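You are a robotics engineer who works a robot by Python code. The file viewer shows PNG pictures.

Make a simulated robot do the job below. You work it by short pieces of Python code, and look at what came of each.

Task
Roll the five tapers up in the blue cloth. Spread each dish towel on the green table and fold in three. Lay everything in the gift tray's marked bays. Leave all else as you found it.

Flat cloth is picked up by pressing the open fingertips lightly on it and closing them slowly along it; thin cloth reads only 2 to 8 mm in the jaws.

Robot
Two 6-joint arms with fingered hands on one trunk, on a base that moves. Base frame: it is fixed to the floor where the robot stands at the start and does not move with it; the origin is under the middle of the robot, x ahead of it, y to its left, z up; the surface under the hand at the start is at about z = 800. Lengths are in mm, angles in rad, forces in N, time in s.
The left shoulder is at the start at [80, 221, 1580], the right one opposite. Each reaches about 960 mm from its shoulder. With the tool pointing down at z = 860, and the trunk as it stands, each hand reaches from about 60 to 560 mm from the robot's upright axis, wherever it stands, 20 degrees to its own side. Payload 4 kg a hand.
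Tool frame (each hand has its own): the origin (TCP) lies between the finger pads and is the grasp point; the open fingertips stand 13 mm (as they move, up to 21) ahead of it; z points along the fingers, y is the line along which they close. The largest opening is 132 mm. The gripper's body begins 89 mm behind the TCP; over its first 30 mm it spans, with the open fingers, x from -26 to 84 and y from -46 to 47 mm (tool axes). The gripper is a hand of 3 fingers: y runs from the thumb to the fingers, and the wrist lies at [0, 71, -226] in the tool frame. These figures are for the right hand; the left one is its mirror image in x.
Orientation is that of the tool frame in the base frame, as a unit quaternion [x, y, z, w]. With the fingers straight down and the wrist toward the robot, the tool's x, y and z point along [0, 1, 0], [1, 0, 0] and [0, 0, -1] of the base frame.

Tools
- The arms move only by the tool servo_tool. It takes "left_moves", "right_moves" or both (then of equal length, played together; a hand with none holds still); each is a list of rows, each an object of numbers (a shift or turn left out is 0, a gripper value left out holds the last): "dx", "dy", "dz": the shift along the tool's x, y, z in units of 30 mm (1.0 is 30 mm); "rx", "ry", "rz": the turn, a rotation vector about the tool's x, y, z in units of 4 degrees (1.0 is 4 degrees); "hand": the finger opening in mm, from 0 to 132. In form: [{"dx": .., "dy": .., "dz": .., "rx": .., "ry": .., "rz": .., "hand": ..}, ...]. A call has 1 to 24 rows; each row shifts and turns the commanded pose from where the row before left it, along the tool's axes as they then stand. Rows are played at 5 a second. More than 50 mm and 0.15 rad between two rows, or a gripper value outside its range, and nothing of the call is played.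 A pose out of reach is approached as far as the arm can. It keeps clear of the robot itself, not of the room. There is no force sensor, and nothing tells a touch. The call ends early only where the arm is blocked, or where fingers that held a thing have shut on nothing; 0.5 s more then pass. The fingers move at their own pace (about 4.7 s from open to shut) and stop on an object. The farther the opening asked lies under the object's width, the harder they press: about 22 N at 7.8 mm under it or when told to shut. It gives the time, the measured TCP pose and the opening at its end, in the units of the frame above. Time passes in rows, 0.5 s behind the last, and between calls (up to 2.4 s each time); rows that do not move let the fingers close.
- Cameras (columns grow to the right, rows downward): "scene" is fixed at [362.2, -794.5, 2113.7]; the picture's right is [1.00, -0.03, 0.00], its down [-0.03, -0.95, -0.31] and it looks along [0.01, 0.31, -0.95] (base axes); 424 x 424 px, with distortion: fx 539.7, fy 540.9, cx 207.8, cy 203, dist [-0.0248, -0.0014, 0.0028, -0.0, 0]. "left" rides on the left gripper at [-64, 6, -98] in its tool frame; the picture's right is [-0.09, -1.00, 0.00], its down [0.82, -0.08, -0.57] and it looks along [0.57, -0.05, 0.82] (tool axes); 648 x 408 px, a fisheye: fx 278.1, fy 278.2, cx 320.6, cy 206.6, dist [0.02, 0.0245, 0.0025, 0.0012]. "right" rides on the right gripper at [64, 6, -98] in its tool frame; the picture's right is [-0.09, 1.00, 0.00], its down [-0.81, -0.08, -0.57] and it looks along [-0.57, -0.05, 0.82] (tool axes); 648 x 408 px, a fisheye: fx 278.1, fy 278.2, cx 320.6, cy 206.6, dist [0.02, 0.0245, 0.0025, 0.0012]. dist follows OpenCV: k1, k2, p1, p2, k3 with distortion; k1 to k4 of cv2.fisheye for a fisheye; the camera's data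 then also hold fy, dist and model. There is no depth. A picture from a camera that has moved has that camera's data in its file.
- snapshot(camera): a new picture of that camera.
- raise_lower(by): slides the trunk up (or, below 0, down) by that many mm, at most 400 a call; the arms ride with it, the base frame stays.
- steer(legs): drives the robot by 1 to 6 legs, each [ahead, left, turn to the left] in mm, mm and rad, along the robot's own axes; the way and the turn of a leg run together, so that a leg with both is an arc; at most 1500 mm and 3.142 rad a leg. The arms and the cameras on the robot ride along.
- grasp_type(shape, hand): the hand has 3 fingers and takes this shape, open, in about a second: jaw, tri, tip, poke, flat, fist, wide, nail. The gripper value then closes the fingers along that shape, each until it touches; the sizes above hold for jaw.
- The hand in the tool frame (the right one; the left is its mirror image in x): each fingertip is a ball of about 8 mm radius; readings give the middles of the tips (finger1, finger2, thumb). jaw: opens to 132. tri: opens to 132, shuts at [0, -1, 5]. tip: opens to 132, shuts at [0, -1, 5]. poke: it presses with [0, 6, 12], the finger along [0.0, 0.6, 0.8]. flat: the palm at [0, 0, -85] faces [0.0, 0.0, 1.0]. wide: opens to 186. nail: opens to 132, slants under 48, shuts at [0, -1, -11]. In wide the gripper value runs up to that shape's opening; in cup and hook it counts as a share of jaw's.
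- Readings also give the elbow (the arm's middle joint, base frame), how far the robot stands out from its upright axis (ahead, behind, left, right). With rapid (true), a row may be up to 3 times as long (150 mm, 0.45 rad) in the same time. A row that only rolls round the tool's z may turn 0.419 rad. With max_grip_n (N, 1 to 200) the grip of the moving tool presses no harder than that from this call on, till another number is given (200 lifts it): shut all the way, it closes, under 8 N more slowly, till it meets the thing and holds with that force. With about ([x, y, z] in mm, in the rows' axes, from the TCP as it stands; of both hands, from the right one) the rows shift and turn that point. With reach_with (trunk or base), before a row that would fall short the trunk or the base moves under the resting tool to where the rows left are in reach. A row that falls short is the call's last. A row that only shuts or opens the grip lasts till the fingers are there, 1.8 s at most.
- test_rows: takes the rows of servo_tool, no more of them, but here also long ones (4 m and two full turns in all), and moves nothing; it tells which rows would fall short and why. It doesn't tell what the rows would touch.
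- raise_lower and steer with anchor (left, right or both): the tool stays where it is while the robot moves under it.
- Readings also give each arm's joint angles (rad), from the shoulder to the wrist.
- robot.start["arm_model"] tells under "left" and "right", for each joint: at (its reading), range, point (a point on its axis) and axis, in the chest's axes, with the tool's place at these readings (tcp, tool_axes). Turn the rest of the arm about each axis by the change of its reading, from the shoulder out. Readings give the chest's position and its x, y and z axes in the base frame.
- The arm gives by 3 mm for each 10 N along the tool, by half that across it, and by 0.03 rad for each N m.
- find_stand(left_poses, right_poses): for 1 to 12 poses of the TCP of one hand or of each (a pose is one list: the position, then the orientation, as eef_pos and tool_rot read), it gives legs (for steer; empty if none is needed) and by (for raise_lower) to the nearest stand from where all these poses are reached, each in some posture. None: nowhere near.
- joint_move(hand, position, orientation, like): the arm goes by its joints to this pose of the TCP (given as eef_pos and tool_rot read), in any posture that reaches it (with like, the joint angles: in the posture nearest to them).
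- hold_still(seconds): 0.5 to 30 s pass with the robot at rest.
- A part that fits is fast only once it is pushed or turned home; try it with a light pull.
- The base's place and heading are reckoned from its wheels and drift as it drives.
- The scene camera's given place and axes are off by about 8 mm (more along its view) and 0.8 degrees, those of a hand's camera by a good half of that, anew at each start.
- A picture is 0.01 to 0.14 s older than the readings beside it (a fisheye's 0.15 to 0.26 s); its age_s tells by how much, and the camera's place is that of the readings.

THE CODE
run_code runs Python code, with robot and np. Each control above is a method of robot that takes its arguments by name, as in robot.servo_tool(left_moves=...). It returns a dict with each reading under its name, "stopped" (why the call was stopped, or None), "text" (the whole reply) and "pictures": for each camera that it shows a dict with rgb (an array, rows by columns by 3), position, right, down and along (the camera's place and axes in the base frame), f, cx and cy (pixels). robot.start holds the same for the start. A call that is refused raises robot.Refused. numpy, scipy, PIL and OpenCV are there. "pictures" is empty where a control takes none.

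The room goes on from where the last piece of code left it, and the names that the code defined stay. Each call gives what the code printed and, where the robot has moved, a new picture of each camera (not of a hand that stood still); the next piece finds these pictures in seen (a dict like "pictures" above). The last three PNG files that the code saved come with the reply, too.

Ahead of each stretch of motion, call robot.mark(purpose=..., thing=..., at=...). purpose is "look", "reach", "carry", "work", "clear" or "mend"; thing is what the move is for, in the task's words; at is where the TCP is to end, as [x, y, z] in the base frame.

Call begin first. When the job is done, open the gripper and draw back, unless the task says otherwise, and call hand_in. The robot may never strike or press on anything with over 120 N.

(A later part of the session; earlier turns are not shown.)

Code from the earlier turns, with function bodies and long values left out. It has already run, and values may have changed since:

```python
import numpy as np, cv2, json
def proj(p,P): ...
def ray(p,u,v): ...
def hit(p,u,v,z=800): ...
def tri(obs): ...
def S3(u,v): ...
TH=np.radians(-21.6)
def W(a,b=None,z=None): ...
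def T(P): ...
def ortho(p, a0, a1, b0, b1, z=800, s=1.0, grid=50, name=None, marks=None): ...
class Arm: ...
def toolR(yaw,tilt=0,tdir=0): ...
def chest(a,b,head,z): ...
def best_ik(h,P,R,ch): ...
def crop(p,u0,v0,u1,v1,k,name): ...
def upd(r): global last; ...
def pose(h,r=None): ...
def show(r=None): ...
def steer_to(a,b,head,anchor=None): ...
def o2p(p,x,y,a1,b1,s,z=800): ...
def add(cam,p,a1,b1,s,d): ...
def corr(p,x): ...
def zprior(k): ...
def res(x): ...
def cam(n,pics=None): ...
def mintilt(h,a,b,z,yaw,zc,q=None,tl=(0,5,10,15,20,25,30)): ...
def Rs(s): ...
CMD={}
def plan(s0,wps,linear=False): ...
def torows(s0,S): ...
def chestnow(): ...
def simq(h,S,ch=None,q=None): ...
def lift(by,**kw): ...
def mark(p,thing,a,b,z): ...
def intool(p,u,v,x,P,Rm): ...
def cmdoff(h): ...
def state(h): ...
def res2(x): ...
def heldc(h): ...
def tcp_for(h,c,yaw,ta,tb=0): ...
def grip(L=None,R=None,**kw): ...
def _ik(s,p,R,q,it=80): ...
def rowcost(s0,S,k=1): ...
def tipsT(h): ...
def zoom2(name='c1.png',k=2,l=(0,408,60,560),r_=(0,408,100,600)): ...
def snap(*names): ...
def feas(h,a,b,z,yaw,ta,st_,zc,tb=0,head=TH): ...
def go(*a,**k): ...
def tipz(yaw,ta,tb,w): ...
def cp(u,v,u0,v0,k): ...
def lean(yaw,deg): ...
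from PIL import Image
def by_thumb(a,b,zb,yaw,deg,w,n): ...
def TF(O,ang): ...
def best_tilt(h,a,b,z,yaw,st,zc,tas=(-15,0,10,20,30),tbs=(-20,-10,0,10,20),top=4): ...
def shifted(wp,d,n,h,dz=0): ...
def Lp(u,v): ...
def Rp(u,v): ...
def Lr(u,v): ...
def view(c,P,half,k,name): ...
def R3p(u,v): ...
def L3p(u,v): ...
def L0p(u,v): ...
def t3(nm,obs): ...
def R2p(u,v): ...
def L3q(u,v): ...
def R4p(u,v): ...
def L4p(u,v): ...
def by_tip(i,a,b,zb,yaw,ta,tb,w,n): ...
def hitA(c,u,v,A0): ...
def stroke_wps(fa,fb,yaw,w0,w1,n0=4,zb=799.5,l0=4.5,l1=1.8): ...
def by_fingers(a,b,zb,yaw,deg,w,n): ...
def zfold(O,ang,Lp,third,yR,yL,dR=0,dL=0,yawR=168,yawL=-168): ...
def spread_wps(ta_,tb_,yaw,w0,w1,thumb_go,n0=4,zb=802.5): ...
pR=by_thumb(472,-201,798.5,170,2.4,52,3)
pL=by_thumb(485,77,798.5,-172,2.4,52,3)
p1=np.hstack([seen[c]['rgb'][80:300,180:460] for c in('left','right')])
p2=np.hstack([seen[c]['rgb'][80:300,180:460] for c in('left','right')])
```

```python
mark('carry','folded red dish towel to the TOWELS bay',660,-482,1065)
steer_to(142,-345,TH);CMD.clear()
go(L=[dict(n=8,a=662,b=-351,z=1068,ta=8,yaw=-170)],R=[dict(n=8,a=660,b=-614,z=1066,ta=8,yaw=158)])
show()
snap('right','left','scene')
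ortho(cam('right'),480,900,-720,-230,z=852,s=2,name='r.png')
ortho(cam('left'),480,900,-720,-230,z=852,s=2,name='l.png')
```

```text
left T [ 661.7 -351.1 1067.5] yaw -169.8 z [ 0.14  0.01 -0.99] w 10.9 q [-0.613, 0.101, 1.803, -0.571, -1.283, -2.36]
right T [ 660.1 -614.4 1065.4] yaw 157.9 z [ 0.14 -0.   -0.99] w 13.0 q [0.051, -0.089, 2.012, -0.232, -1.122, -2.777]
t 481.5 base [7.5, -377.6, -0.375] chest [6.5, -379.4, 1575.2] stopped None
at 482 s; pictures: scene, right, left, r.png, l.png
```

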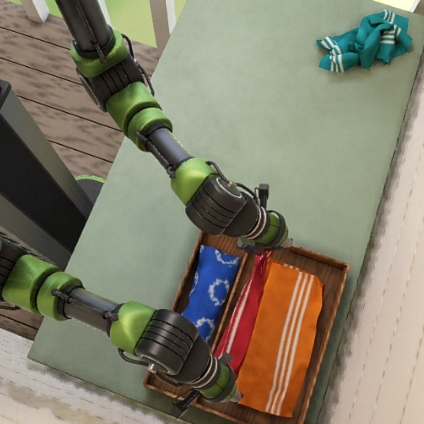

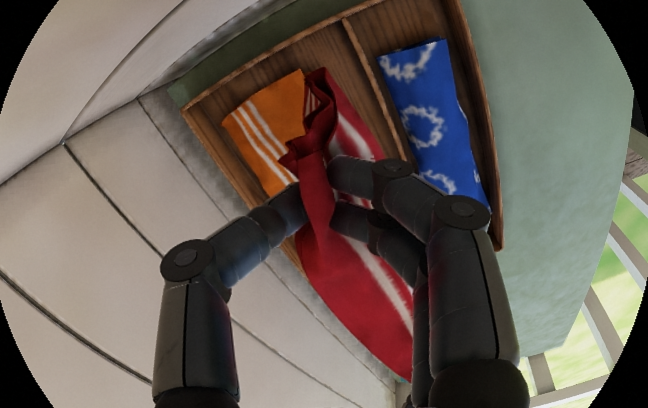

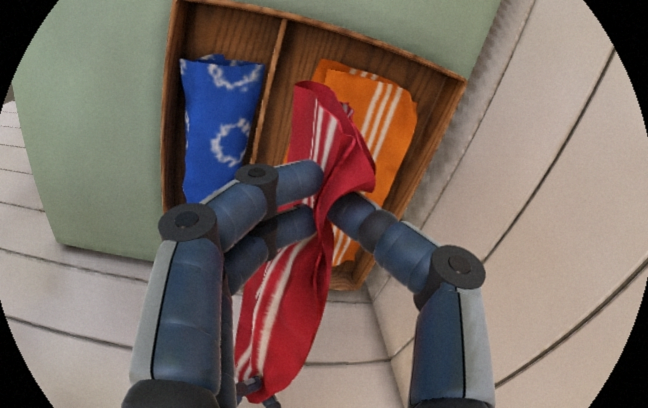

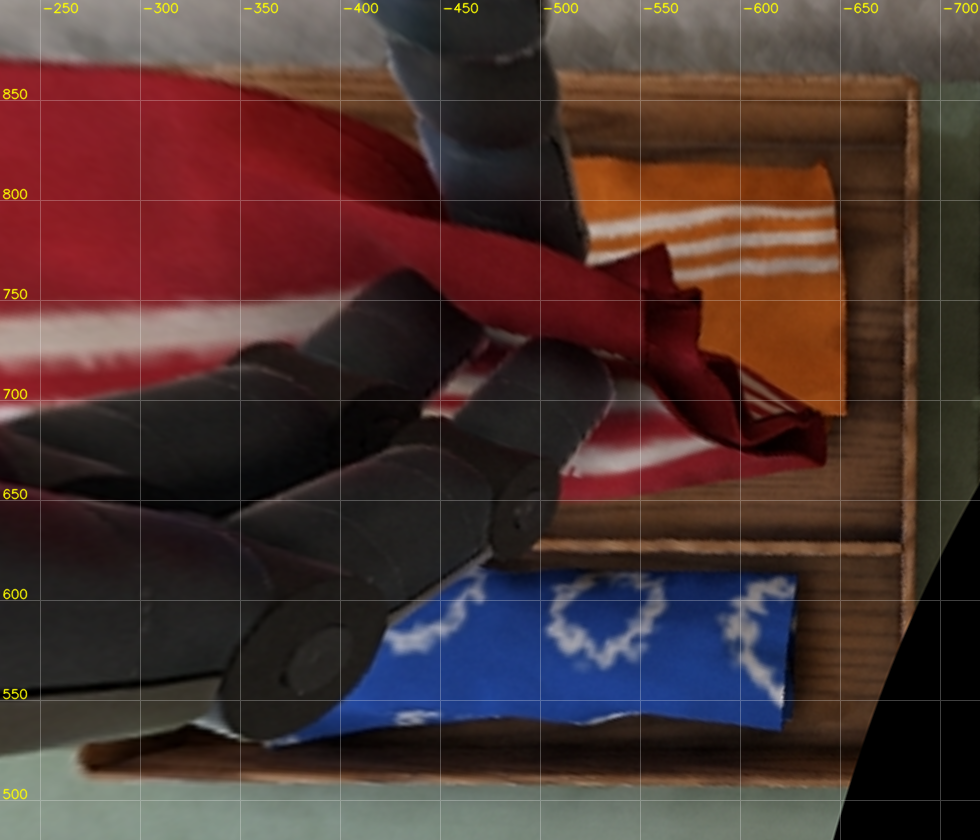

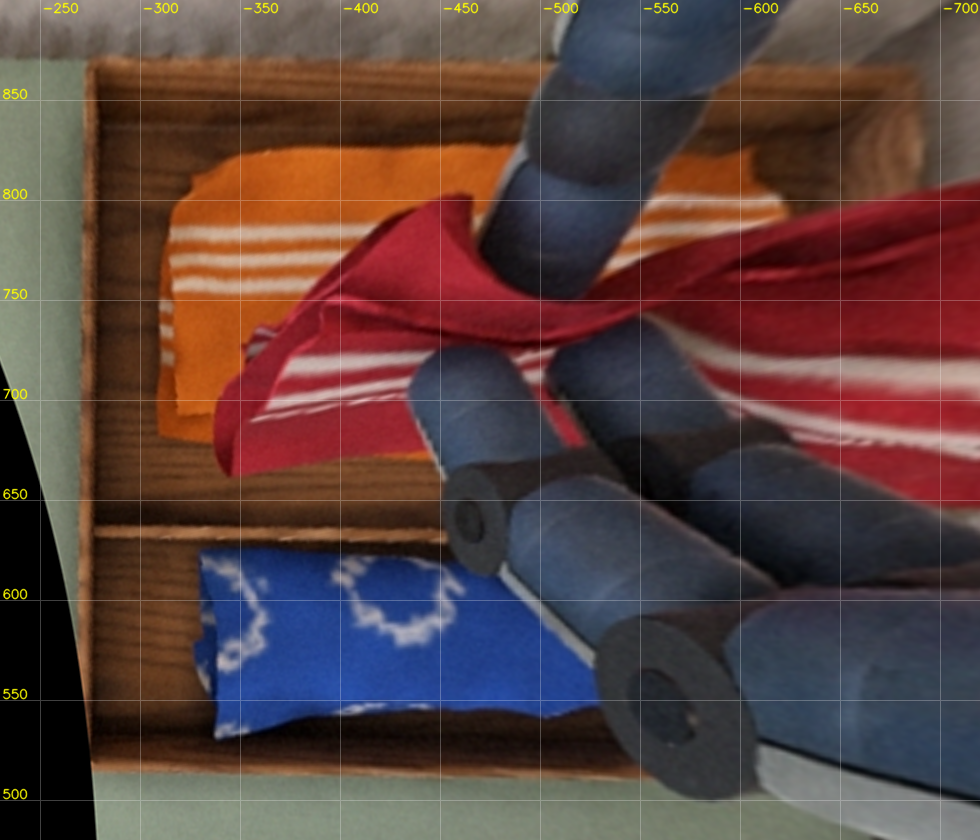

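```python
mark('carry','folded red dish towel into the TOWELS bay',795,-482,848)
lift(-105)
Lw=[dict(n=2,a=684,z=948),dict(n=2,a=716,z=920,ta=11),dict(n=2,a=757,z=884,ta=16),dict(n=3,a=797,z=847,ta=22)]
Rw=[dict(n=2,a=680,z=946),dict(n=2,a=711,z=919,ta=11),dict(n=2,a=751,z=885,ta=16),dict(n=3,a=790,z=850,ta=22)]
go(L=Lw,R=Rw)
show()
snap('right','left','scene')
Image.fromarray(seen['right']['rgb']).resize((1296,816)).save('r.png')
Image.fromarray(seen['left']['rgb']).resize((1296,816)).save('l.png')
ortho(cam('scene'),480,900,-720,-230,z=820,s=2,name='s.png')
```

```text
left T [ 797.8 -351.7  846.5] yaw -169.2 z [ 0.38  0.01 -0.93] w 10.9 q [-0.511, 0.319, 1.08, -0.997, -0.681, -1.857]
right T [ 790.1 -614.5  850.1] yaw 156.7 z [ 0.37 -0.   -0.93] w 13.0 q [0.042, 0.119, 1.372, -0.459, -0.485, -2.454]
t 486.0 base [7.5, -377.6, -0.375] chest [7.6, -380.0, 1470.3] stopped None
at 486 s; pictures: scene, right, left, r.png, l.png, s.png
```

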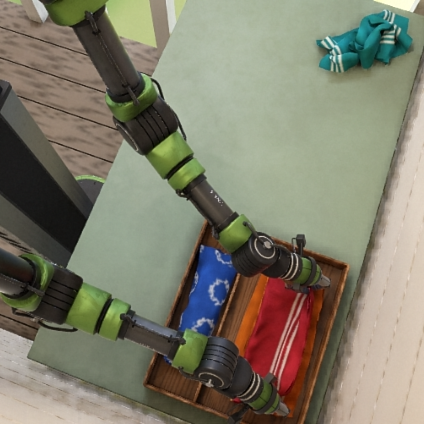

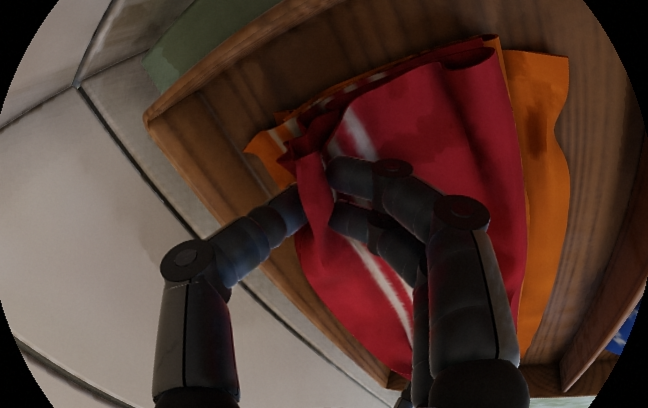

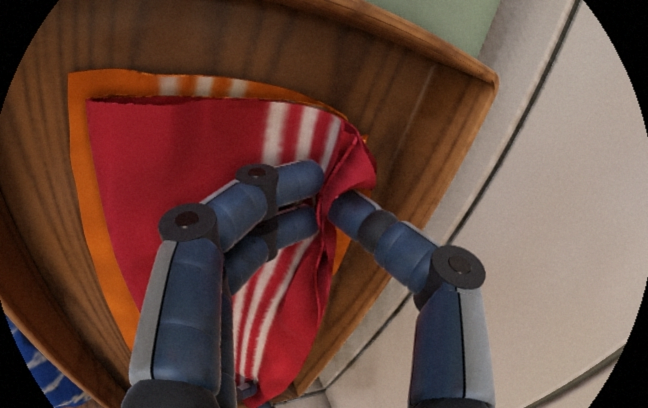

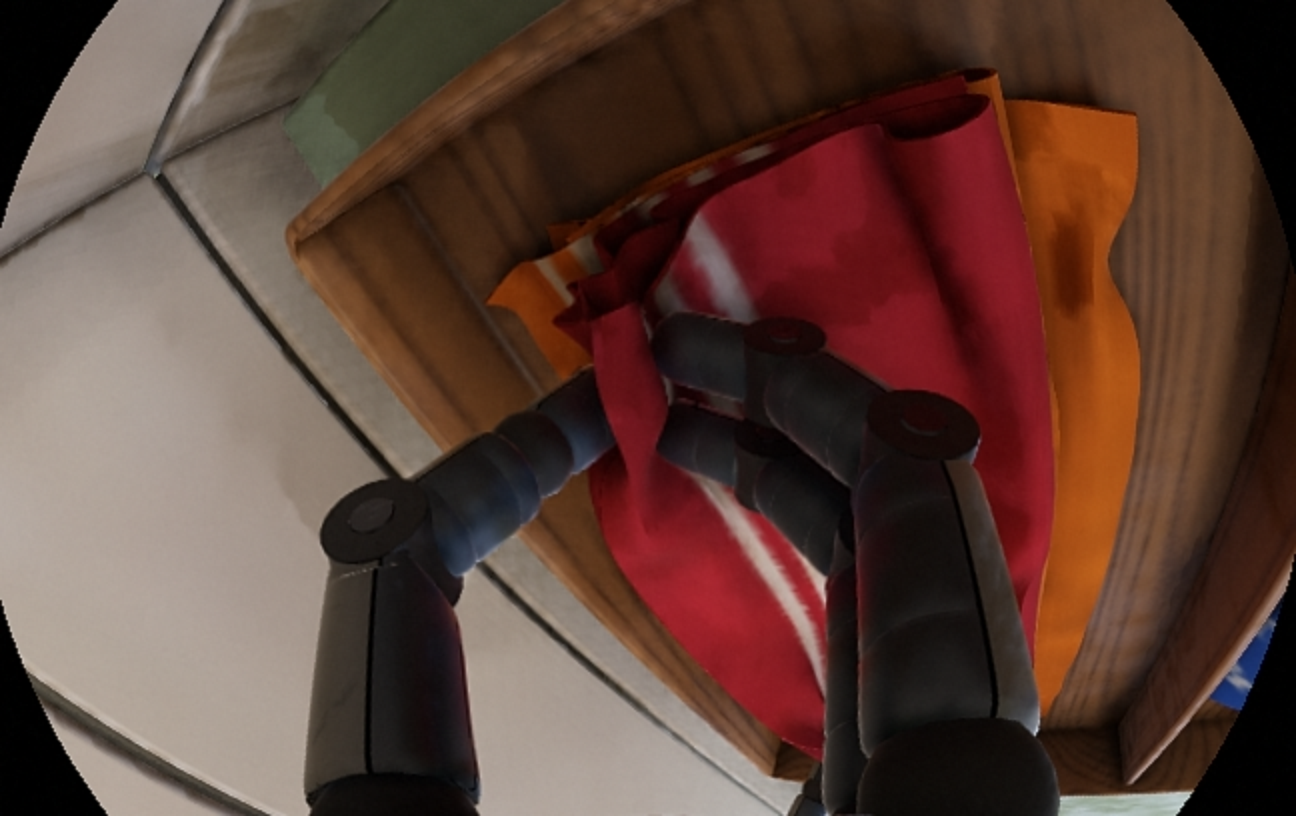

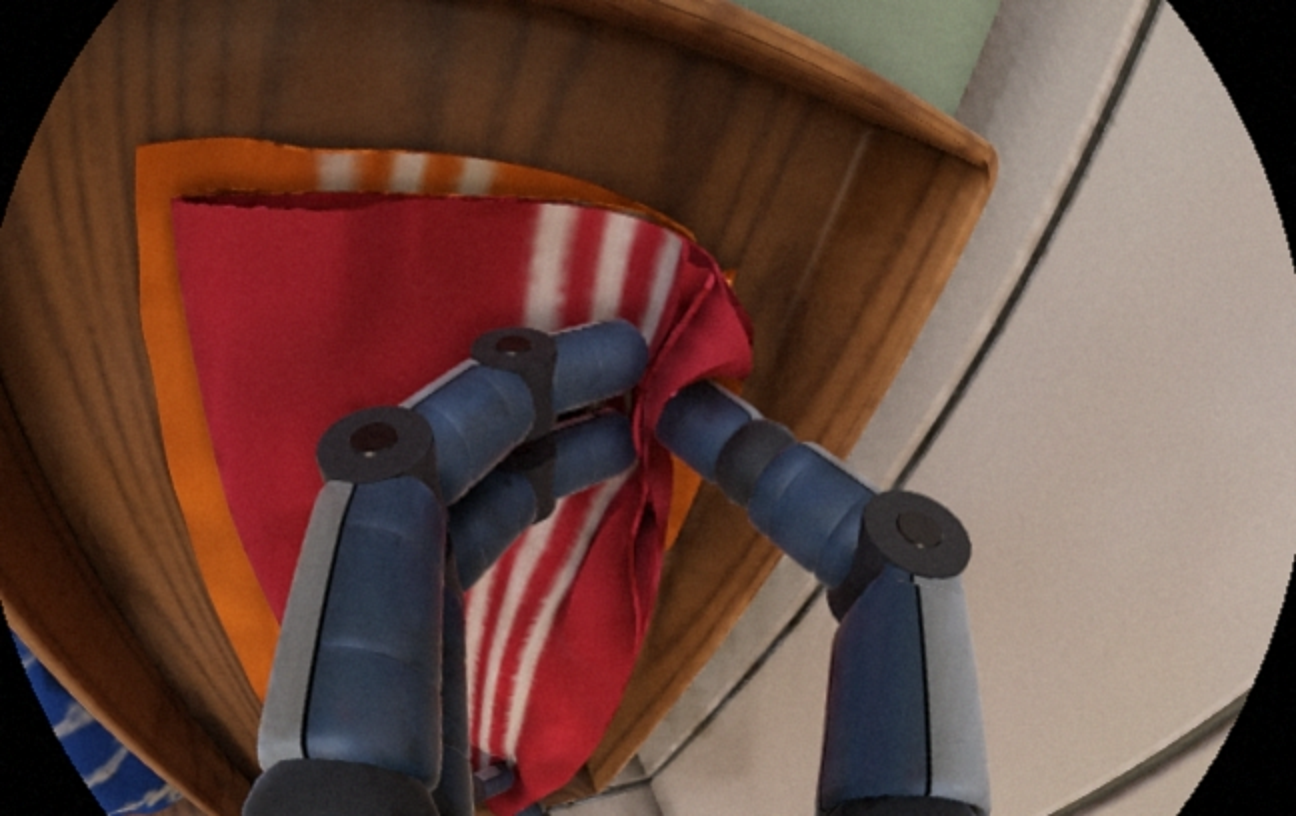

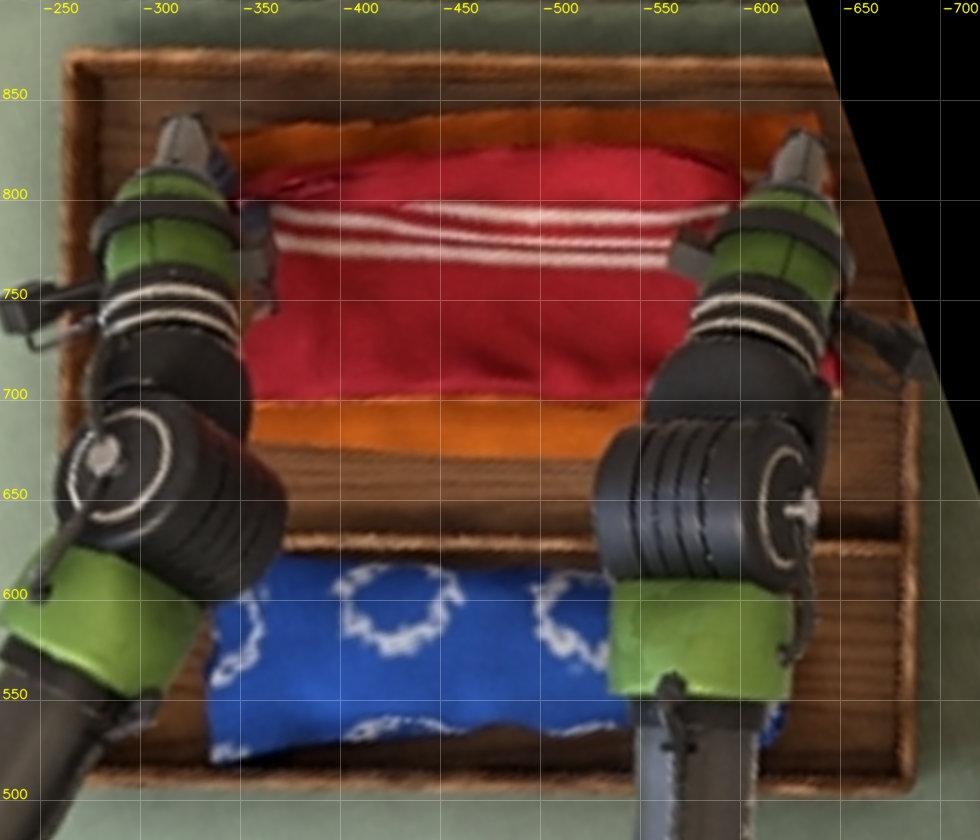

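```python
mark('clear','folded red dish towel',768,-482,925)
go(L=[dict(n=1,a=800),dict(n=6,a=806,z=850,h=38),dict(n=2,a=812,z=872),dict(n=4,a=772,z=925)],R=[dict(n=1,a=799,z=852),dict(n=6,a=806,z=856,h=40),dict(n=2,a=811,z=876),dict(n=4,a=768,z=925)])
show()
snap('right','left','scene')
ortho(cam('right'),600,900,-720,-380,z=822,s=3,name='r.png')
ortho(cam('left'),600,900,-580,-240,z=822,s=3,name='l.png')
a=crop(seen['left'],190,260,340,380,5,'s.png')
```

```text
left T [ 771.8 -351.2  924.5] yaw -169.0 z [ 0.38  0.   -0.93] w 37.4 q [-0.536, 0.218, 1.452, -0.796, -0.869, -2.133]
right T [ 767.6 -614.6  924.7] yaw 156.7 z [ 0.37 -0.   -0.93] w 40.8 q [0.044, 0.044, 1.677, -0.326, -0.7, -2.615]
t 489.1 base [7.5, -377.6, -0.375] chest [6.6, -379.5, 1470.3] stopped None
at 489 s; pictures: scene, right, left, r.png, l.png, s.png
```

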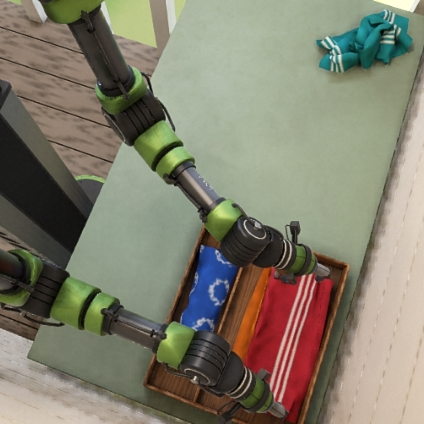

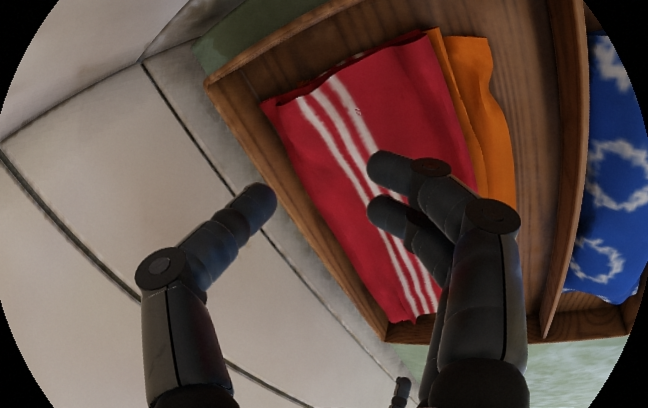

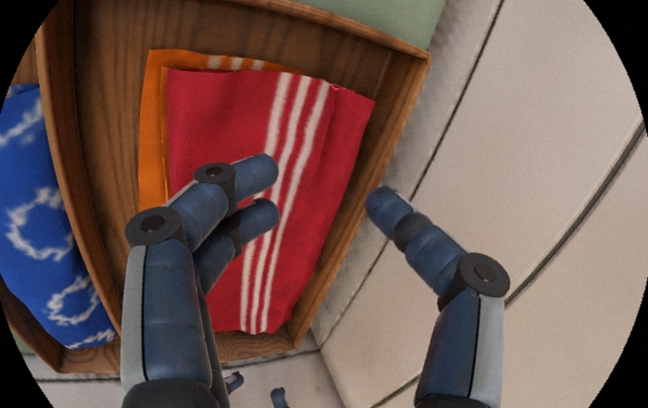

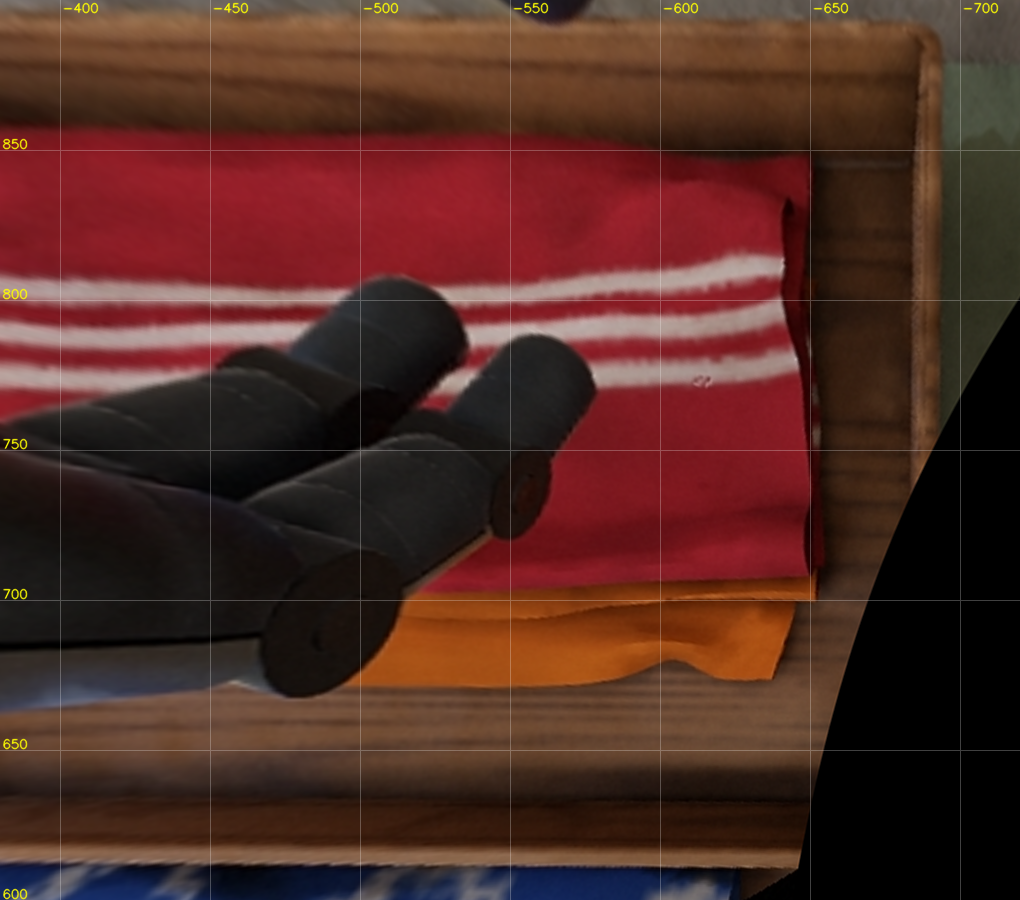

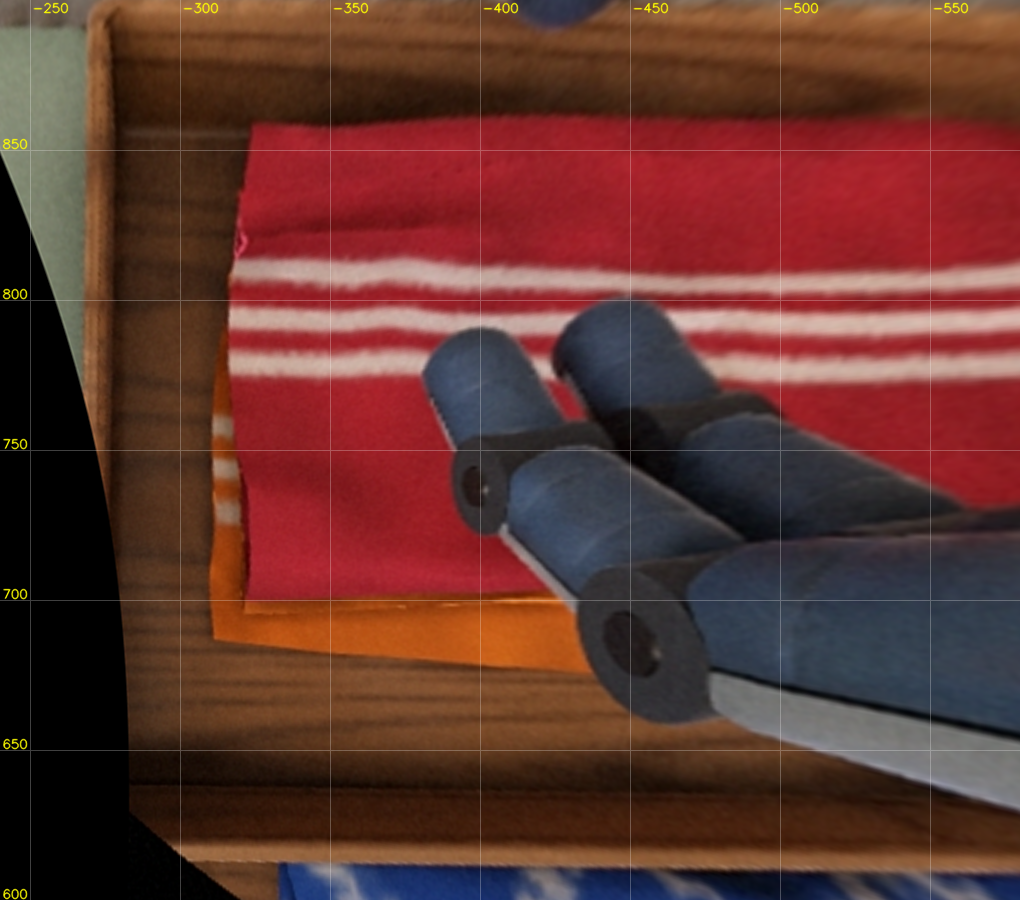

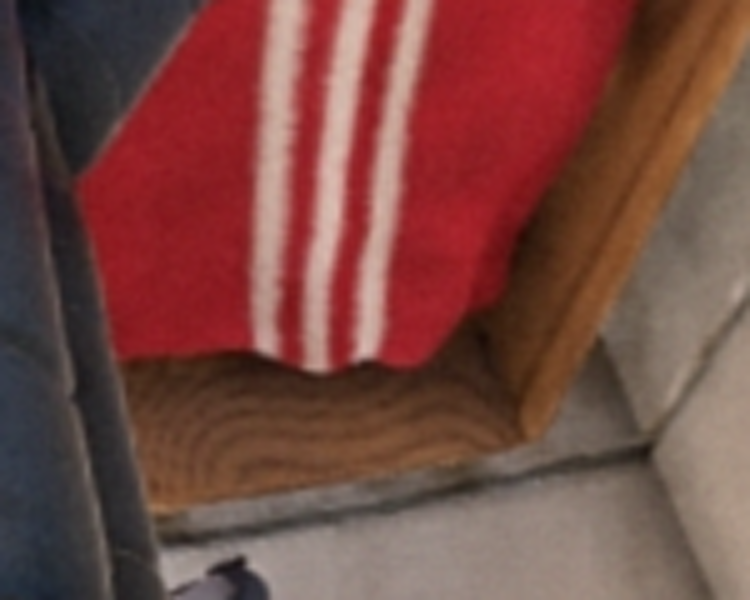

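```python
mark('reach','teal dish towel',650,235,880)
go(L=[dict(n=3,a=700,b=-310,z=935,ta=12),dict(n=7,a=560,b=-85,z=900,yaw=-140,ta=0,tb=-8,h=42)],R=[dict(n=3,a=700,b=-560,z=935,ta=12),dict(n=7,a=600,b=-330,z=900,yaw=125,ta=5,tb=10,h=42)])
lift(100)
steer_to(142,122,TH);CMD.clear()
go(R=[by_thumb(655,225,865,108,20,42,6)],L=[dict(n=6,a=540,b=420,z=950,tb=-12)])
show()
snap('right','left','scene')
L5,R5=cam('left'),cam('right')
ortho(R5,590,770,190,390,z=804,s=5,name='r.png')
ortho(L5,590,770,190,390,z=804,s=5,name='l.png')
```

```text
left T [540.1 420.  950.2] yaw -140.6 z [ 0.   -0.21 -0.98] w 40.3 q [0.258, -0.281, 1.909, -0.124, -1.058, -2.621]
right T [647.5 249.6 886.7] yaw 108.4 z [-0.11  0.33 -0.94] w 42.1 q [-0.651, 0.557, 0.681, -0.335, -1.367, -1.141]
t 500.2 base [178.5, 68.7, -0.369] chest [179.0, 68.1, 1569.8] stopped None
at 500 s; pictures: scene, right, left, r.png, l.png
```

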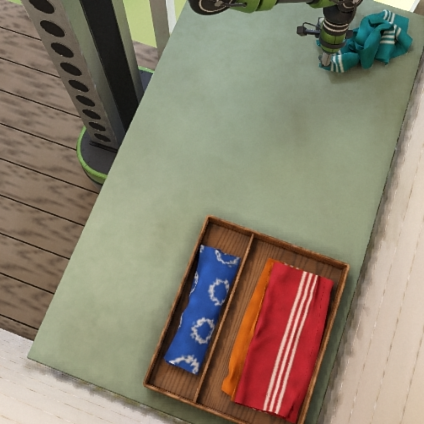

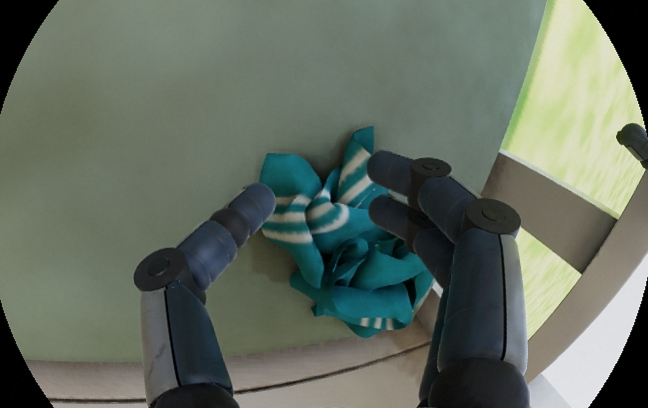

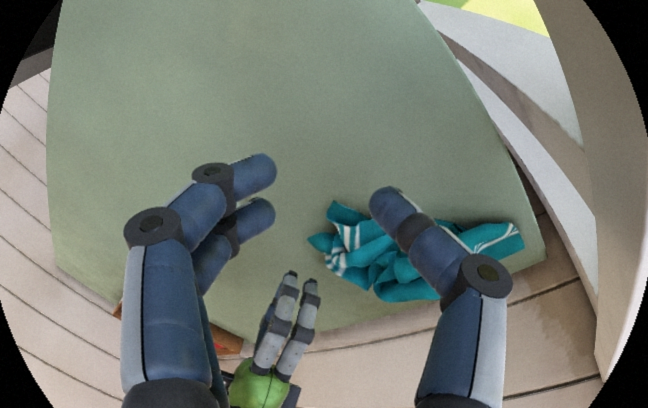

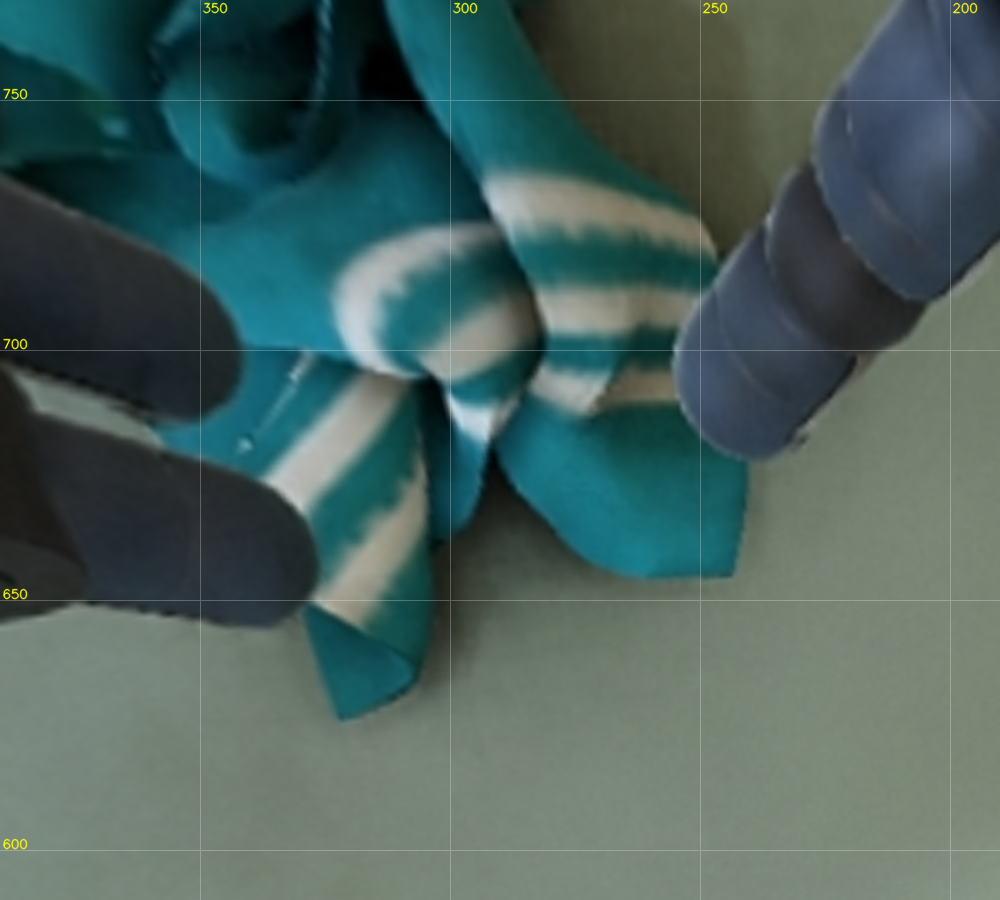

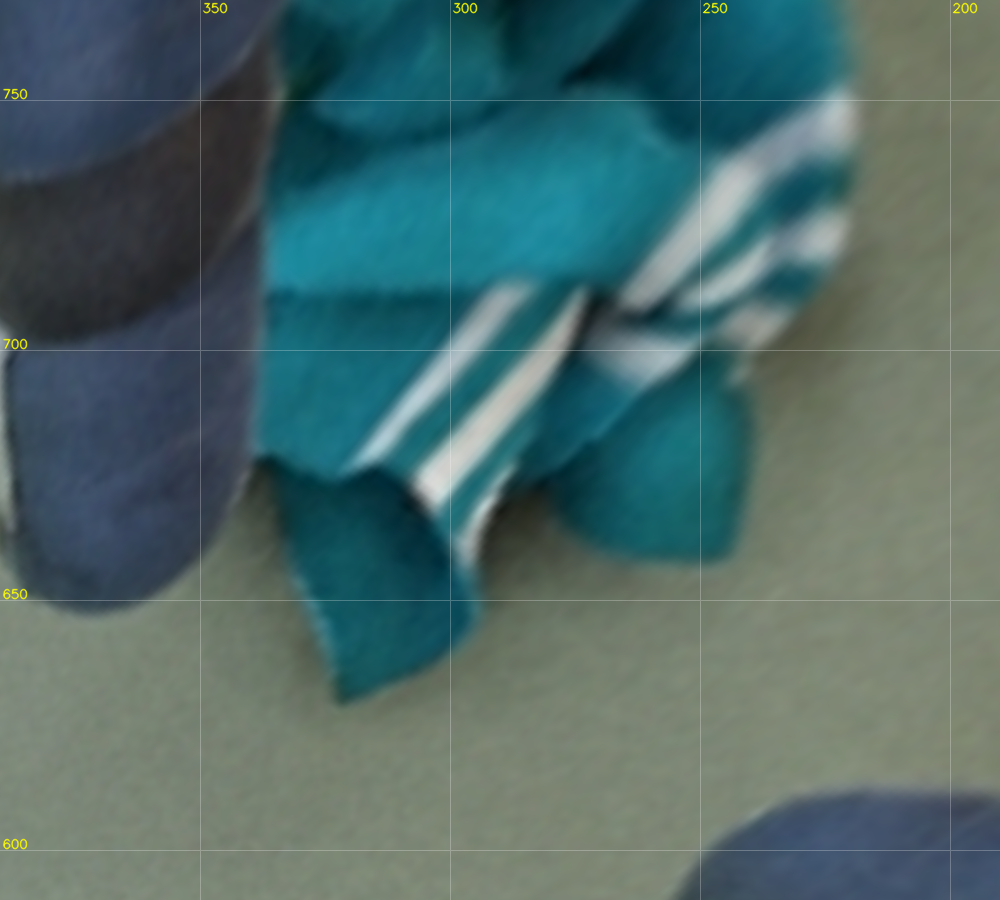

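```python
mark('reach','teal dish towel: right hem corner',590,187,822)
Rw=[by_thumb(664,251,835,148,18,42,4),by_thumb(664,251,800.3,148,18,42,3),by_thumb(630,208,800.3,130,18,42,4),by_thumb(590,158,800.3,100,16,42,5)]
go(R=Rw)
show();print(cmdoff('right'),tipsT('right'))
snap('right','left','scene')
ortho(cam('right'),540,760,120,380,z=804,s=4,name='r.png',marks=[tuple(p[:2]) for p in tipsT('right')])
ortho(cam('left'),540,760,120,380,z=804,s=4,name='l.png')
Image.fromarray(seen['right']['rgb']).resize((1296,816),Image.LANCZOS).save('s.png')
```

```text
right n 18 ikerr 27.9 at [4, 5, 6, 7, 8, 9, 10, 11] qmin [-0.69  0.35  0.3  -0.49 -1.37 -1.61] qmax [-0.65  0.72  0.8  -0.37 -0.86 -0.98] dq 0.17
Traceback (most recent call last):
  File "code166", line 3, in <module>
    go(R=Rw)
    ~~^^^^^^
  File "code76", line 4, in go
    r=_go(*a,**k)
  File "code36", line 26, in go
    if not ok: raise Exception('plan not played')
               ^^^^^^^^^^^^^^^^^^^^^^^^^^^^^^^^^^
Exception: plan not played
at 500 s; pictures: scene
```

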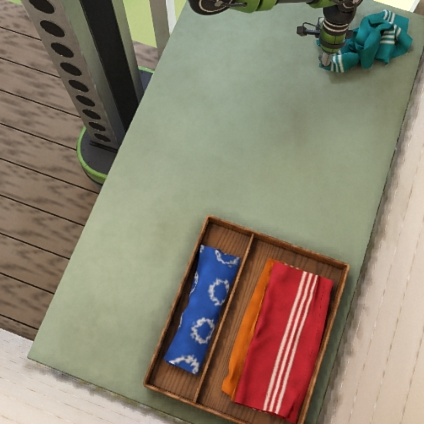

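```python
print(feas('right',655,274,822,115,8,(142,127),1522,tb=19),feas('right',645,270,822,135,0,(142,127),1522,tb=15))
lift(-48)
def by_thumb2(a,b,zb,yaw,deg,w,n,xa=0,xb=0):
    l=lean(yaw,deg);o=tipz(yaw,l['ta']+xa,l['tb']+xb,w)[2]
    return dict(n=n,a=a-o[0],b=b-o[1],z=zb-o[2],yaw=yaw,h=w,ta=l['ta']+xa,tb=l['tb']+xb)
Rw=[by_thumb2(664,251,822,135,20,42,4,xa=10,xb=8),by_thumb2(664,251,800.3,135,20,42,3,xa=10,xb=8),by_thumb2(630,208,800.3,122,20,42,4,xa=6,xb=3),by_thumb(590,158,800.3,100,16,42,5)]
go(R=Rw)
show();print(cmdoff('right'),tipsT('right'))
snap('right','left','scene')
ortho(cam('right'),540,760,120,380,z=804,s=4,name='r.png',marks=[tuple(p[:2]) for p in tipsT('right')])
ortho(cam('left'),540,760,120,380,z=804,s=4,name='l.png')
Image.fromarray(seen['right']['rgb']).resize((1296,816),Image.LANCZOS).save('s.png')
```

```text
[-0.77  0.47  0.73 -0.55 -1.19 -0.94] [-0.76  0.47  0.76 -0.57 -1.11 -1.3 ]
left T [540.3 420.4 902.1] yaw -140.6 z [ 0.   -0.21 -0.98] w 40.3 q [0.26, -0.278, 1.906, -0.122, -1.058, -2.623]
right T [586.6 185.5 823.7] yaw 99.9 z [-0.05  0.27 -0.96] w 42.4 q [-0.654, 0.264, 1.094, -0.37, -1.562, -1.04]
t 505.4 base [178.5, 68.7, -0.369] chest [178.2, 68.3, 1522.0] stopped None
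[-1.28089312 -1.0375269  -3.28113018] [[569.61529964 211.38700281 826.40662792]
 [593.34077787 216.20129315 826.63963279]
 [591.08359324 158.77250922 811.79712982]]
at 505 s; pictures: scene, right, left, r.png, l.png, s.png
```

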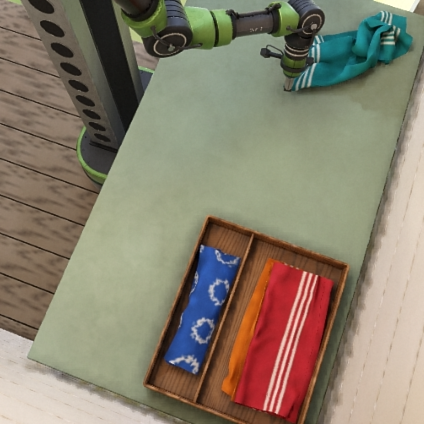

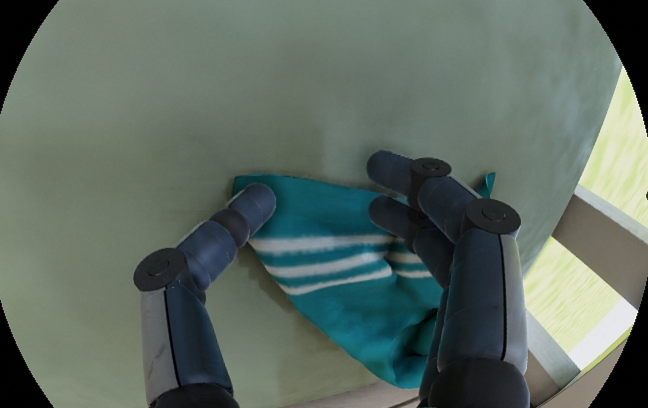

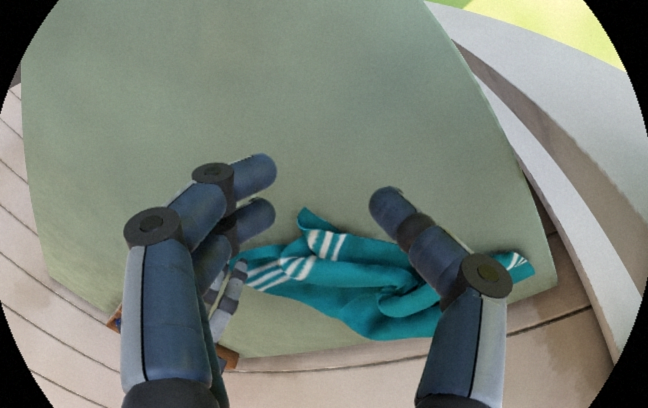

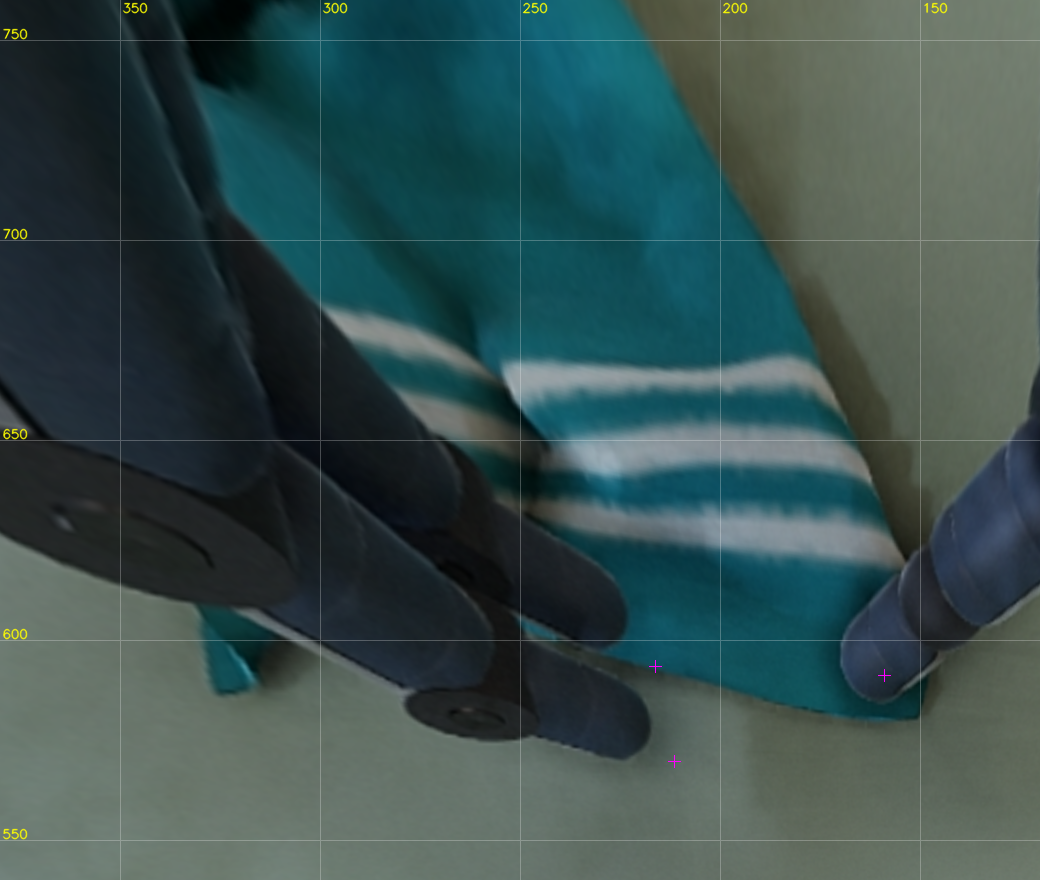

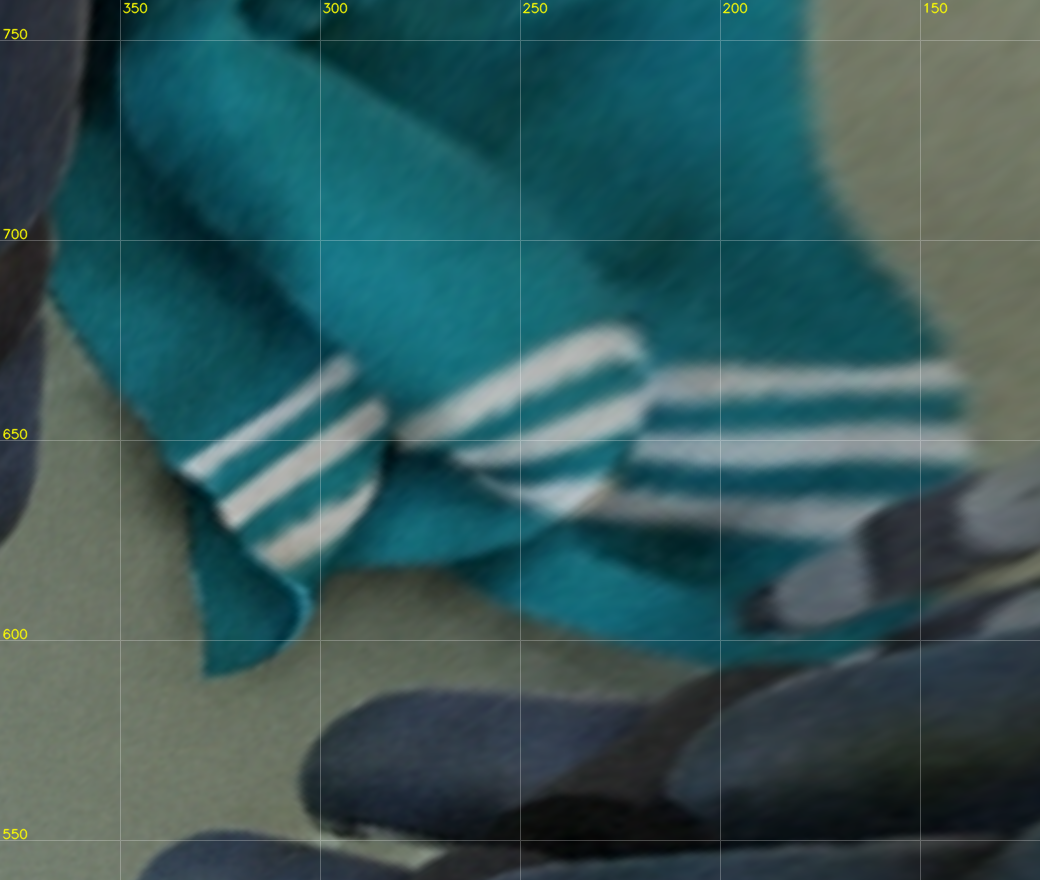

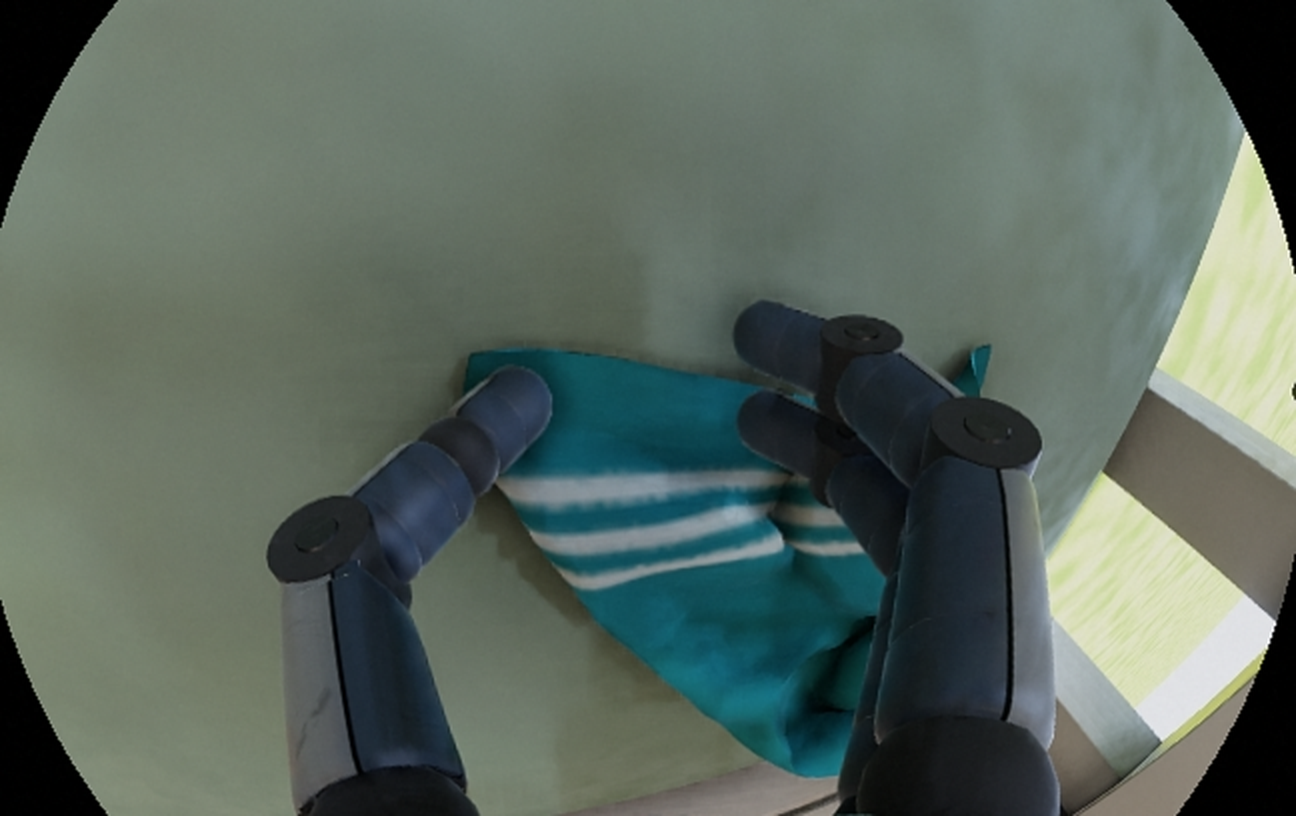

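```python
go(R=[by_thumb(592,158,799.4,80,2.5,42,4),dict(n=7,h=16)])
grip(R=0)
print(cmdoff('right'),tipsT('right'))
go(R=[dict(n=2,z=835),dict(n=5,a=585,b=135,z=872,tb=20,ta=8,yaw=100)],L=[dict(n=2),dict(n=5,a=580,b=365,z=880,yaw=-115,tb=-10)])
show()
snap('left','right')
Image.fromarray(seen['right']['rgb']).resize((1296,816),Image.LANCZOS).save('r.png')
Image.fromarray(seen['left']['rgb']).resize((1296,816),Image.LANCZOS).save('s.png')
ortho(cam('left'),540,720,220,400,z=804,s=5,name='l.png')
```

```text
STOPPED stopped in row 8 (right hand): the held thing left the tool; the commanded pose is now the measured one
[-1.50214087 -0.94048378 -1.65463158] [[587.20041433 195.31004166 810.68391052]
 [610.61021313 188.75570058 809.49146207]
 [597.86396783 182.7331707  810.78852214]]
left T [581.1 364.8 880.7] yaw -115.3 z [ 0.   -0.17 -0.99] w 40.3 q [-0.035, -0.129, 1.721, -0.485, -1.326, -1.895]
right T [585.6 134.5 872.3] yaw 102.1 z [ 0.14  0.35 -0.93] w 0.0 q [-0.586, 0.012, 1.543, -0.419, -1.548, -1.079]
t 512.1 base [178.5, 68.7, -0.369] chest [178.2, 67.5, 1522.0] stopped None
at 512 s; pictures: scene, right, left, r.png, s.png, l.png
```

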